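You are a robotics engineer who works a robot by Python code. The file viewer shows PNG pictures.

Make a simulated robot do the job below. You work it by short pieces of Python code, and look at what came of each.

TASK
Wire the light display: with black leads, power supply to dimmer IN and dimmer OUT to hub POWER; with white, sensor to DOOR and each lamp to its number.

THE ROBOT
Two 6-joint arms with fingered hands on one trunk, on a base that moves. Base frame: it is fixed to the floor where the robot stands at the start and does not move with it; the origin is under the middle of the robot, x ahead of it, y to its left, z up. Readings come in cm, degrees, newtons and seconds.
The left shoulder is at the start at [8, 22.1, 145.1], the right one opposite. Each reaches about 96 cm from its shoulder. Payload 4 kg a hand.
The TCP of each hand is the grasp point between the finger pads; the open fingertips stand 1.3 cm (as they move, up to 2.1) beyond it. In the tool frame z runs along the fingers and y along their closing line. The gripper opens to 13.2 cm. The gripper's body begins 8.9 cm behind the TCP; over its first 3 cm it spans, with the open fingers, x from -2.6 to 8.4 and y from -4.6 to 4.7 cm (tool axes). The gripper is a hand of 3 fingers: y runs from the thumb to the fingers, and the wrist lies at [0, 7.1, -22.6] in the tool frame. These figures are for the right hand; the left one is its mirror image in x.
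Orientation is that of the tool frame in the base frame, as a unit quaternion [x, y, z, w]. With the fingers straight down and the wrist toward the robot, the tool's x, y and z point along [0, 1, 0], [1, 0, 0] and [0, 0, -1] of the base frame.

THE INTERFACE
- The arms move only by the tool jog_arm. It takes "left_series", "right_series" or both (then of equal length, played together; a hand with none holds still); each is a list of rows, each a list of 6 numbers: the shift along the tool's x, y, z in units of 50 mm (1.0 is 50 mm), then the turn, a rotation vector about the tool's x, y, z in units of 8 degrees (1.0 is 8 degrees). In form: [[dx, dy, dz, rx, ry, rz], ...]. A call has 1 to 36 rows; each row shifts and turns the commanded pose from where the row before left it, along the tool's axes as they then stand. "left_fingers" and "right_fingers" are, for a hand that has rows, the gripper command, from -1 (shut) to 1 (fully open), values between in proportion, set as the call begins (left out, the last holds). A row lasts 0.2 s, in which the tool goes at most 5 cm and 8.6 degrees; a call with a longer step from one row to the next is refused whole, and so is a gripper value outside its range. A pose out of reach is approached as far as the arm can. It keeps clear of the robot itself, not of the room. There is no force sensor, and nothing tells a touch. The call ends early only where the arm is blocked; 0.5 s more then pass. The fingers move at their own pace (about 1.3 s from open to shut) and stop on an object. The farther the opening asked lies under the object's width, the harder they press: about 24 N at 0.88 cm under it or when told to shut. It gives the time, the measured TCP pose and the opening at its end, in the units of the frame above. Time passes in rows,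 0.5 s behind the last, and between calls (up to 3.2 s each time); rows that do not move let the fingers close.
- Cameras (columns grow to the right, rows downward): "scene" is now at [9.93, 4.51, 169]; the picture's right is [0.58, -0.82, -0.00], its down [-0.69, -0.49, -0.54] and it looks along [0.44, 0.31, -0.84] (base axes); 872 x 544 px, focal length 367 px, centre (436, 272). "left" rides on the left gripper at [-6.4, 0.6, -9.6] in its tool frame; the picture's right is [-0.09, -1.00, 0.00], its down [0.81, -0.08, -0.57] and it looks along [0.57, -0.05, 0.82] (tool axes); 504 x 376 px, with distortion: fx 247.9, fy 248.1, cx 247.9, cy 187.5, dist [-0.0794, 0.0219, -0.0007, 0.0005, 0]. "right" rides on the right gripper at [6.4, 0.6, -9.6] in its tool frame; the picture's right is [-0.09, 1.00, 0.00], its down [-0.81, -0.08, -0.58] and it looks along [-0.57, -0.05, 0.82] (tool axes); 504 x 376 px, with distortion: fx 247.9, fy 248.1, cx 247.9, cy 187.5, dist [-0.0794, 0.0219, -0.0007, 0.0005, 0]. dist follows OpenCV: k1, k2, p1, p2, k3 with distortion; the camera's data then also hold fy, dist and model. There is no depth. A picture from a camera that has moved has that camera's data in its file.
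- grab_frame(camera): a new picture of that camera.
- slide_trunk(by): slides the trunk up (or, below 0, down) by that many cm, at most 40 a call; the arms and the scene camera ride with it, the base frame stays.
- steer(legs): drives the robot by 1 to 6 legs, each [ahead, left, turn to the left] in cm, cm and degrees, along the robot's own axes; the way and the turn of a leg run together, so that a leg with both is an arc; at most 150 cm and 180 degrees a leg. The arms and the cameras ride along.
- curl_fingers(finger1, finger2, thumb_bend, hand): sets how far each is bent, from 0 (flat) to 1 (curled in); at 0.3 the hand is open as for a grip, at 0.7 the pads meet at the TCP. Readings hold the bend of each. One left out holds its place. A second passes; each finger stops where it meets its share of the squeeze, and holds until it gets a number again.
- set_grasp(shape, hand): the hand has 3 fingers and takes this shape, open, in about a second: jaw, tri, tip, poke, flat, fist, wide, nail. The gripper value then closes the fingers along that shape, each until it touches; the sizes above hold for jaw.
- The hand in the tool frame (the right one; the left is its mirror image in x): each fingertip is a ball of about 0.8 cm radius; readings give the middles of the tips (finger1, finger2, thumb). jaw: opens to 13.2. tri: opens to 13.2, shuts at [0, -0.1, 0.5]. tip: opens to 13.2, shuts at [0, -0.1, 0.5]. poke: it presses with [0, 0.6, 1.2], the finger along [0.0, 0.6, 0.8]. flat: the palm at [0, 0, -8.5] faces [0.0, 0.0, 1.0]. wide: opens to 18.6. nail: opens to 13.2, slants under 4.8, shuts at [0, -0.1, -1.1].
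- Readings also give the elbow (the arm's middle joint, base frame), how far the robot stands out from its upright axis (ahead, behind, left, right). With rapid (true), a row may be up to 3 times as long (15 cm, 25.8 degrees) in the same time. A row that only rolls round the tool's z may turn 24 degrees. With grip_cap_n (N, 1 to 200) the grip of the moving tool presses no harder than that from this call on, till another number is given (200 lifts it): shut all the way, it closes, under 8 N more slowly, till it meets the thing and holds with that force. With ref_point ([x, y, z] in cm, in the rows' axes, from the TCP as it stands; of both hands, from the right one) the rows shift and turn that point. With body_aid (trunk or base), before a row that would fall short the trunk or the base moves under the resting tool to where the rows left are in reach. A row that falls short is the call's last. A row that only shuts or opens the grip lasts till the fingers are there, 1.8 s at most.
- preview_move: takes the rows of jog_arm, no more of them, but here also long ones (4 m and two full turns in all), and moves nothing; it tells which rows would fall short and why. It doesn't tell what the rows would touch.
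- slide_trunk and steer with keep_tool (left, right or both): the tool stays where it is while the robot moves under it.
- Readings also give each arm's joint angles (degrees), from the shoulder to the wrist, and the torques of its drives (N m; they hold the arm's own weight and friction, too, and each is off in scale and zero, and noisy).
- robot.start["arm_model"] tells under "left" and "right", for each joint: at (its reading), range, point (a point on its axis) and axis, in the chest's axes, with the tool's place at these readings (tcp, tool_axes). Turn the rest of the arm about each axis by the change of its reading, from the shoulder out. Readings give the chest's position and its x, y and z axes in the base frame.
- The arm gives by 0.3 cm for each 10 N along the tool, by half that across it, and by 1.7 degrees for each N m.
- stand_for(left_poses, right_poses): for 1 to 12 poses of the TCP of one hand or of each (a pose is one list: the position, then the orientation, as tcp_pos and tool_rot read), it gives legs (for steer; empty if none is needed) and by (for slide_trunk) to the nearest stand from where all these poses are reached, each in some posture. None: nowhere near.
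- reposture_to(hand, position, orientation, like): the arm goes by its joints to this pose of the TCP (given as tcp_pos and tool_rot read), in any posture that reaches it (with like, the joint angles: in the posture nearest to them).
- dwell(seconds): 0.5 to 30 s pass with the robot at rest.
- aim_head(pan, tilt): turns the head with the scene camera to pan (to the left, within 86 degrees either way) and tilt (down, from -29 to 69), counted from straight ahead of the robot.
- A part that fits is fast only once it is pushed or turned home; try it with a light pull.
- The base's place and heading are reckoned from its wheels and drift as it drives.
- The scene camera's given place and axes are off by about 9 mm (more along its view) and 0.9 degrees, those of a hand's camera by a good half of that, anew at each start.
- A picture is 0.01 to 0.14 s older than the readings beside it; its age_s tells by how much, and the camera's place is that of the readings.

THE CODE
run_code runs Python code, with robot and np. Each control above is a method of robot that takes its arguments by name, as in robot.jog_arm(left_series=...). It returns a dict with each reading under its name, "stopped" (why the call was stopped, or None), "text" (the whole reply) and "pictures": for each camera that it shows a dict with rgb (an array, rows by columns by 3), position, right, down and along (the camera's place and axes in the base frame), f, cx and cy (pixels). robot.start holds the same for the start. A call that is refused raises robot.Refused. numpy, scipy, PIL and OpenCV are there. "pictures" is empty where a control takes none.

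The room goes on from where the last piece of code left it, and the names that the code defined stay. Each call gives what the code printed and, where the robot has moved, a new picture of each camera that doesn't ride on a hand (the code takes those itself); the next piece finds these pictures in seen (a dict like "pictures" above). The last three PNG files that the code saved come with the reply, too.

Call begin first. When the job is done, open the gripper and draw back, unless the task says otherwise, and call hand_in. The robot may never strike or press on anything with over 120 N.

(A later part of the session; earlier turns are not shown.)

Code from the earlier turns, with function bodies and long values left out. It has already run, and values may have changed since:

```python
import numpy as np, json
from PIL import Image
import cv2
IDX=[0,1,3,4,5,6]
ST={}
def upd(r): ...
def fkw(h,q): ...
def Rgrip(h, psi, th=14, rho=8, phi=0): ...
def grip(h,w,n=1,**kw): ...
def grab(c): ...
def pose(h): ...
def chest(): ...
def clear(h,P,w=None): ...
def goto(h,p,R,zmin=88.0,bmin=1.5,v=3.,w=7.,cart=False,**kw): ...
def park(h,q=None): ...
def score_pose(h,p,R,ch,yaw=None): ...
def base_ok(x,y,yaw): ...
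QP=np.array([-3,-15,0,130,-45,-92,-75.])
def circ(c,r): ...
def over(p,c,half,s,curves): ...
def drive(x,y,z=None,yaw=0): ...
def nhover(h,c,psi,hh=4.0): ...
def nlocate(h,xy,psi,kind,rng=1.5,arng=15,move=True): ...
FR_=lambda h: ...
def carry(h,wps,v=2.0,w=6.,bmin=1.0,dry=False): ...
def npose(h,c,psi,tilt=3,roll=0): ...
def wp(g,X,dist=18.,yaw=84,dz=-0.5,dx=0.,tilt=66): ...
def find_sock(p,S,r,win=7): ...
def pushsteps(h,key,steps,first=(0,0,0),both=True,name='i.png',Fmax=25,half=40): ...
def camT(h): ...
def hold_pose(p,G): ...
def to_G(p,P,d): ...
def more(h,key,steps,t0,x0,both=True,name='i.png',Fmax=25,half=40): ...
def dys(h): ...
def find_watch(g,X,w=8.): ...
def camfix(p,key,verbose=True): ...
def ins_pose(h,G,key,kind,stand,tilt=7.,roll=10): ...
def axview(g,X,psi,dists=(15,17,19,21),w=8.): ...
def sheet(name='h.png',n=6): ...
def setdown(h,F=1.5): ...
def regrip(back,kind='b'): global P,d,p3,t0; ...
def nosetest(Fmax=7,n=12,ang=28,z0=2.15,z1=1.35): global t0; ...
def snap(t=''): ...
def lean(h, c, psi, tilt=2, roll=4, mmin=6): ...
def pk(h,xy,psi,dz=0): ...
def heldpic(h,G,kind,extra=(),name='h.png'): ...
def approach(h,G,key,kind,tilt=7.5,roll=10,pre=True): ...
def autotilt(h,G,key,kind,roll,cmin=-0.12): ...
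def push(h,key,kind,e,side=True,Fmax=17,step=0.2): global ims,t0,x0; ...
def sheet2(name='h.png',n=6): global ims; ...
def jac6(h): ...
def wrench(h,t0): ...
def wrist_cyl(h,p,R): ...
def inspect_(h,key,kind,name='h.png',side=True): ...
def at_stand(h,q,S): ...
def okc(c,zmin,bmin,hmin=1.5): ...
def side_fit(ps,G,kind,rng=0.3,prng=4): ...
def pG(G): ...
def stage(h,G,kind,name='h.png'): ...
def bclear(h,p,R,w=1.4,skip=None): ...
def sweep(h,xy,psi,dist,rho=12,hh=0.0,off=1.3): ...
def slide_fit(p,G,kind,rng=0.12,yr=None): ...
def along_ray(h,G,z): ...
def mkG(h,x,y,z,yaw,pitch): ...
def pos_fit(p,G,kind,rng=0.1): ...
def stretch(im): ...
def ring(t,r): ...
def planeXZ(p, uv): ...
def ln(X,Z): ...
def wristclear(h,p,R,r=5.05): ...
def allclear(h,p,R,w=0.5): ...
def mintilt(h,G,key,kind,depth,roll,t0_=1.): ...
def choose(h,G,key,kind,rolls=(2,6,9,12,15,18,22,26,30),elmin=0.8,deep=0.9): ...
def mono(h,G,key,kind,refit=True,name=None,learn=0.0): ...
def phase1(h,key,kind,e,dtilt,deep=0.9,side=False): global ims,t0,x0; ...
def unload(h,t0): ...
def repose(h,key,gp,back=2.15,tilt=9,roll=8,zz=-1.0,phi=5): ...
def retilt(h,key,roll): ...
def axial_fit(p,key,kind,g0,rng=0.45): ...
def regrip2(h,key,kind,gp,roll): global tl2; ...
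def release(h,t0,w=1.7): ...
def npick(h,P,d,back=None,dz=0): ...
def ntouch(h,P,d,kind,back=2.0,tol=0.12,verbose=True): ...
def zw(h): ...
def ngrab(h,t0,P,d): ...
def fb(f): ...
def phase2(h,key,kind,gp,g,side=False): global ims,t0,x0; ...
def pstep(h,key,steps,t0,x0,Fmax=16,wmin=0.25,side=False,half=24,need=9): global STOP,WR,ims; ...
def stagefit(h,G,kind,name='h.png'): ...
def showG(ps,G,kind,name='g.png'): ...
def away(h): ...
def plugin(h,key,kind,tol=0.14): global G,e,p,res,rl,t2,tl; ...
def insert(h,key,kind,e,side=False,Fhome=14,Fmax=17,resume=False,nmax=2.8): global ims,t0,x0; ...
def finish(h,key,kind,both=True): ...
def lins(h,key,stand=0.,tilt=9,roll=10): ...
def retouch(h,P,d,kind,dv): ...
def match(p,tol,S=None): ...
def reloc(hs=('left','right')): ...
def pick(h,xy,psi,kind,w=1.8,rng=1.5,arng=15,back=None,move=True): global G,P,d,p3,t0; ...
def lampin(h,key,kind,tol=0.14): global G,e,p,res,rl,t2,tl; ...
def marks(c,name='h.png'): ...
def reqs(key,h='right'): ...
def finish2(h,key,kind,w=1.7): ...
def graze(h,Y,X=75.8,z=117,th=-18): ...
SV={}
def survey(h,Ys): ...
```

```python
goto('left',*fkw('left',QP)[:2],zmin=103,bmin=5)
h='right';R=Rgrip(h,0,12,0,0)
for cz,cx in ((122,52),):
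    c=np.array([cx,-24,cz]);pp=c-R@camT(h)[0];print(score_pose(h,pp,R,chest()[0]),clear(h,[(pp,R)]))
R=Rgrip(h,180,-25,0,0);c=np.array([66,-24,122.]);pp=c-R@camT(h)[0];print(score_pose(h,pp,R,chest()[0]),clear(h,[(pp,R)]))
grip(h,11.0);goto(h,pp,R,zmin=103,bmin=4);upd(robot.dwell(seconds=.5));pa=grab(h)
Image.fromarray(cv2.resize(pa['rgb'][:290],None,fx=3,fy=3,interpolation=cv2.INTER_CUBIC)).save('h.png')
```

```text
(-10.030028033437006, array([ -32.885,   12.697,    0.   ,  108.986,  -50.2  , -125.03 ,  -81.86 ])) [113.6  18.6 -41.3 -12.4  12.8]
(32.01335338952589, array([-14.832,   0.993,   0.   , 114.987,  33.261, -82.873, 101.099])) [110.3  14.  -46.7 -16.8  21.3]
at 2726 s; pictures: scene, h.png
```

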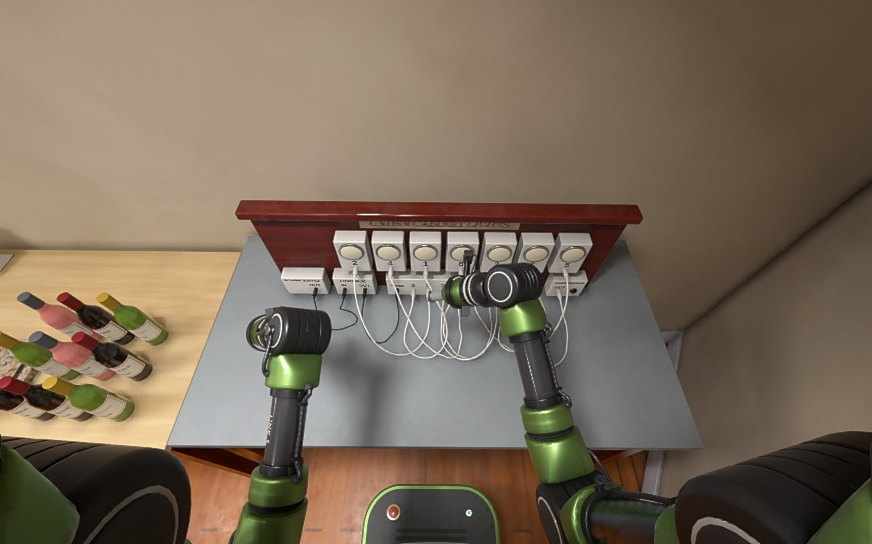

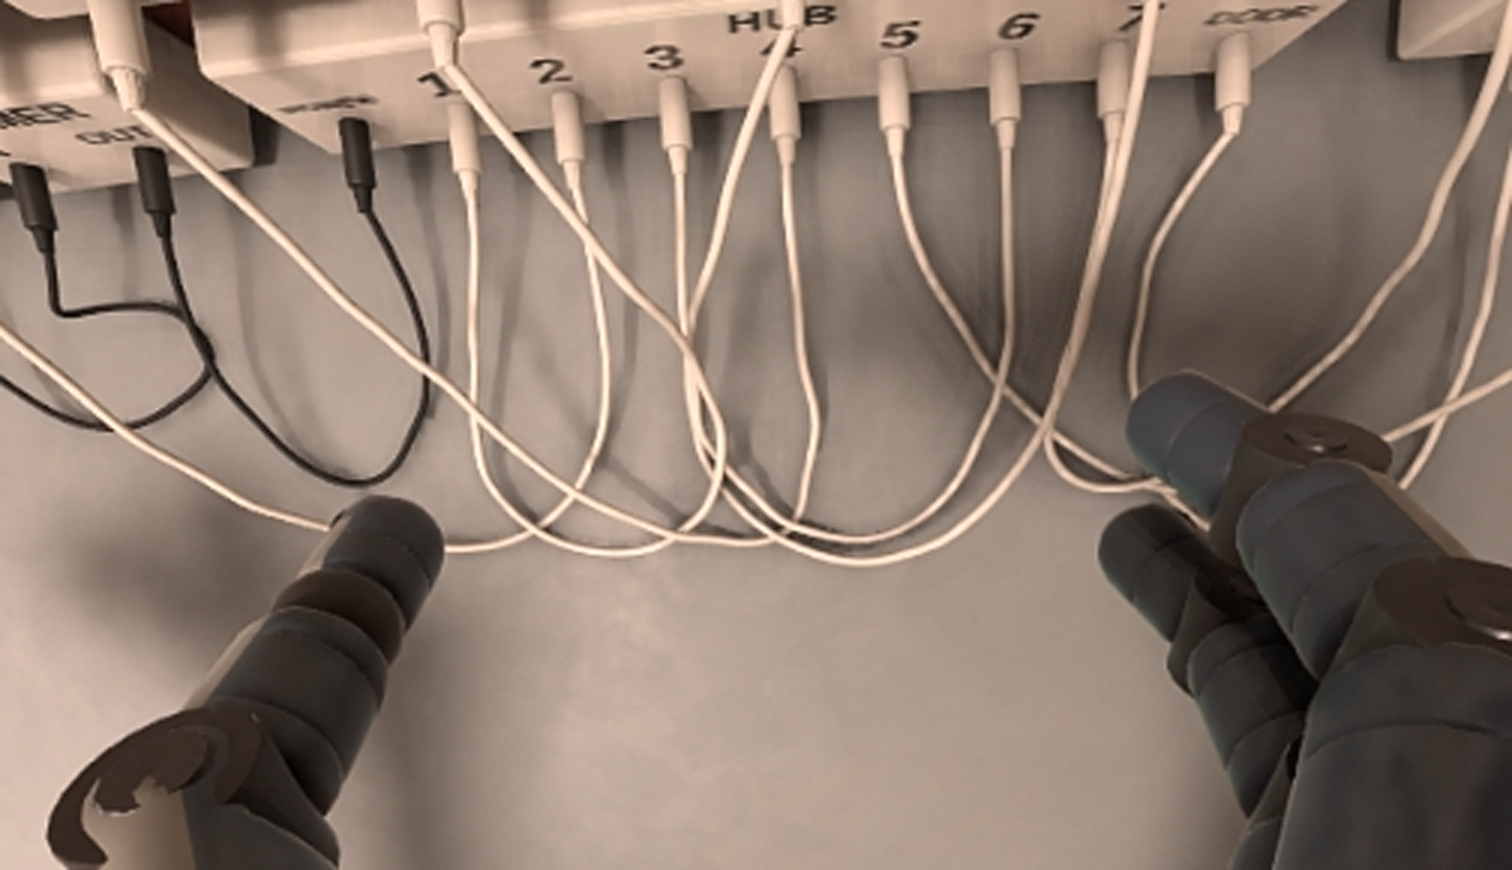

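```python
grip('right',2.1);goto('right',*fkw('right',QP)[:2],zmin=103,bmin=5)
QE=QP.copy();QE[0]=8;QE[1]=-30;QE[3]=138
for g_ in ('left','right'):
    print(fkw(g_,QE)[0]);goto(g_,*fkw(g_,QE)[:2],zmin=100,bmin=5)
upd(robot.jog_arm(left_series=[[0]*6]*8,right_series=[[0]*6]*8,left_fingers=1,right_fingers=1))
print(base_ok(5,-18,0));drive(5,-18,None,0);upd(robot.dwell(seconds=3))
print(ST['left_width'],ST['right_width'],pose('left')[0],pose('right')[0],clear('left',[pose('left')]),clear('right',[pose('right')]))
p=grab('scene');Image.fromarray(cv2.resize(p['rgb'][170:380,230:660],None,fx=3.5,fy=3.5,interpolation=cv2.INTER_CUBIC)).save('h.png')
```

```text
[ 44.426  16.658 109.34 ]
[ 43.911 -53.346 109.333]
True
chest [  5.4 -17.9 156.8] -0.4
13.12 13.03 [ 38.046  16.935 109.143] [ 37.139 -53.004 109.403] [107.2  34.2  -5.6  24.9  24.8] [107.4  35.  -61.5 -36.7  24.8]
at 2748 s; pictures: scene, h.png
```

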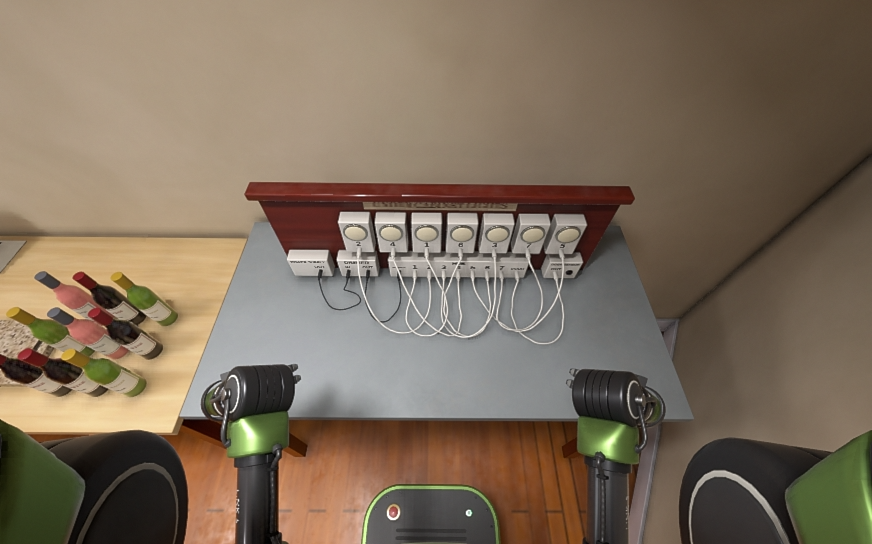

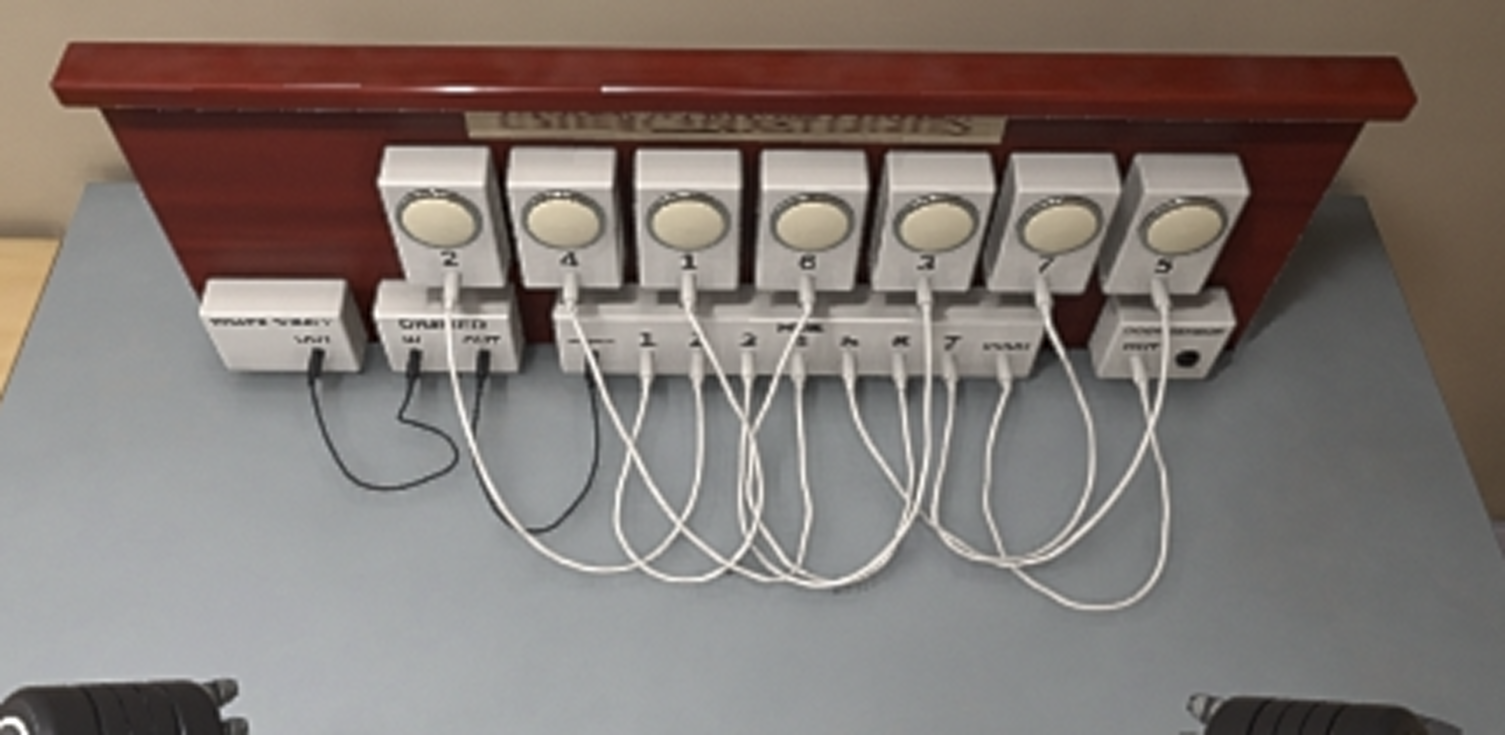

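Request:
hand_in()

```text
Handed in.
```

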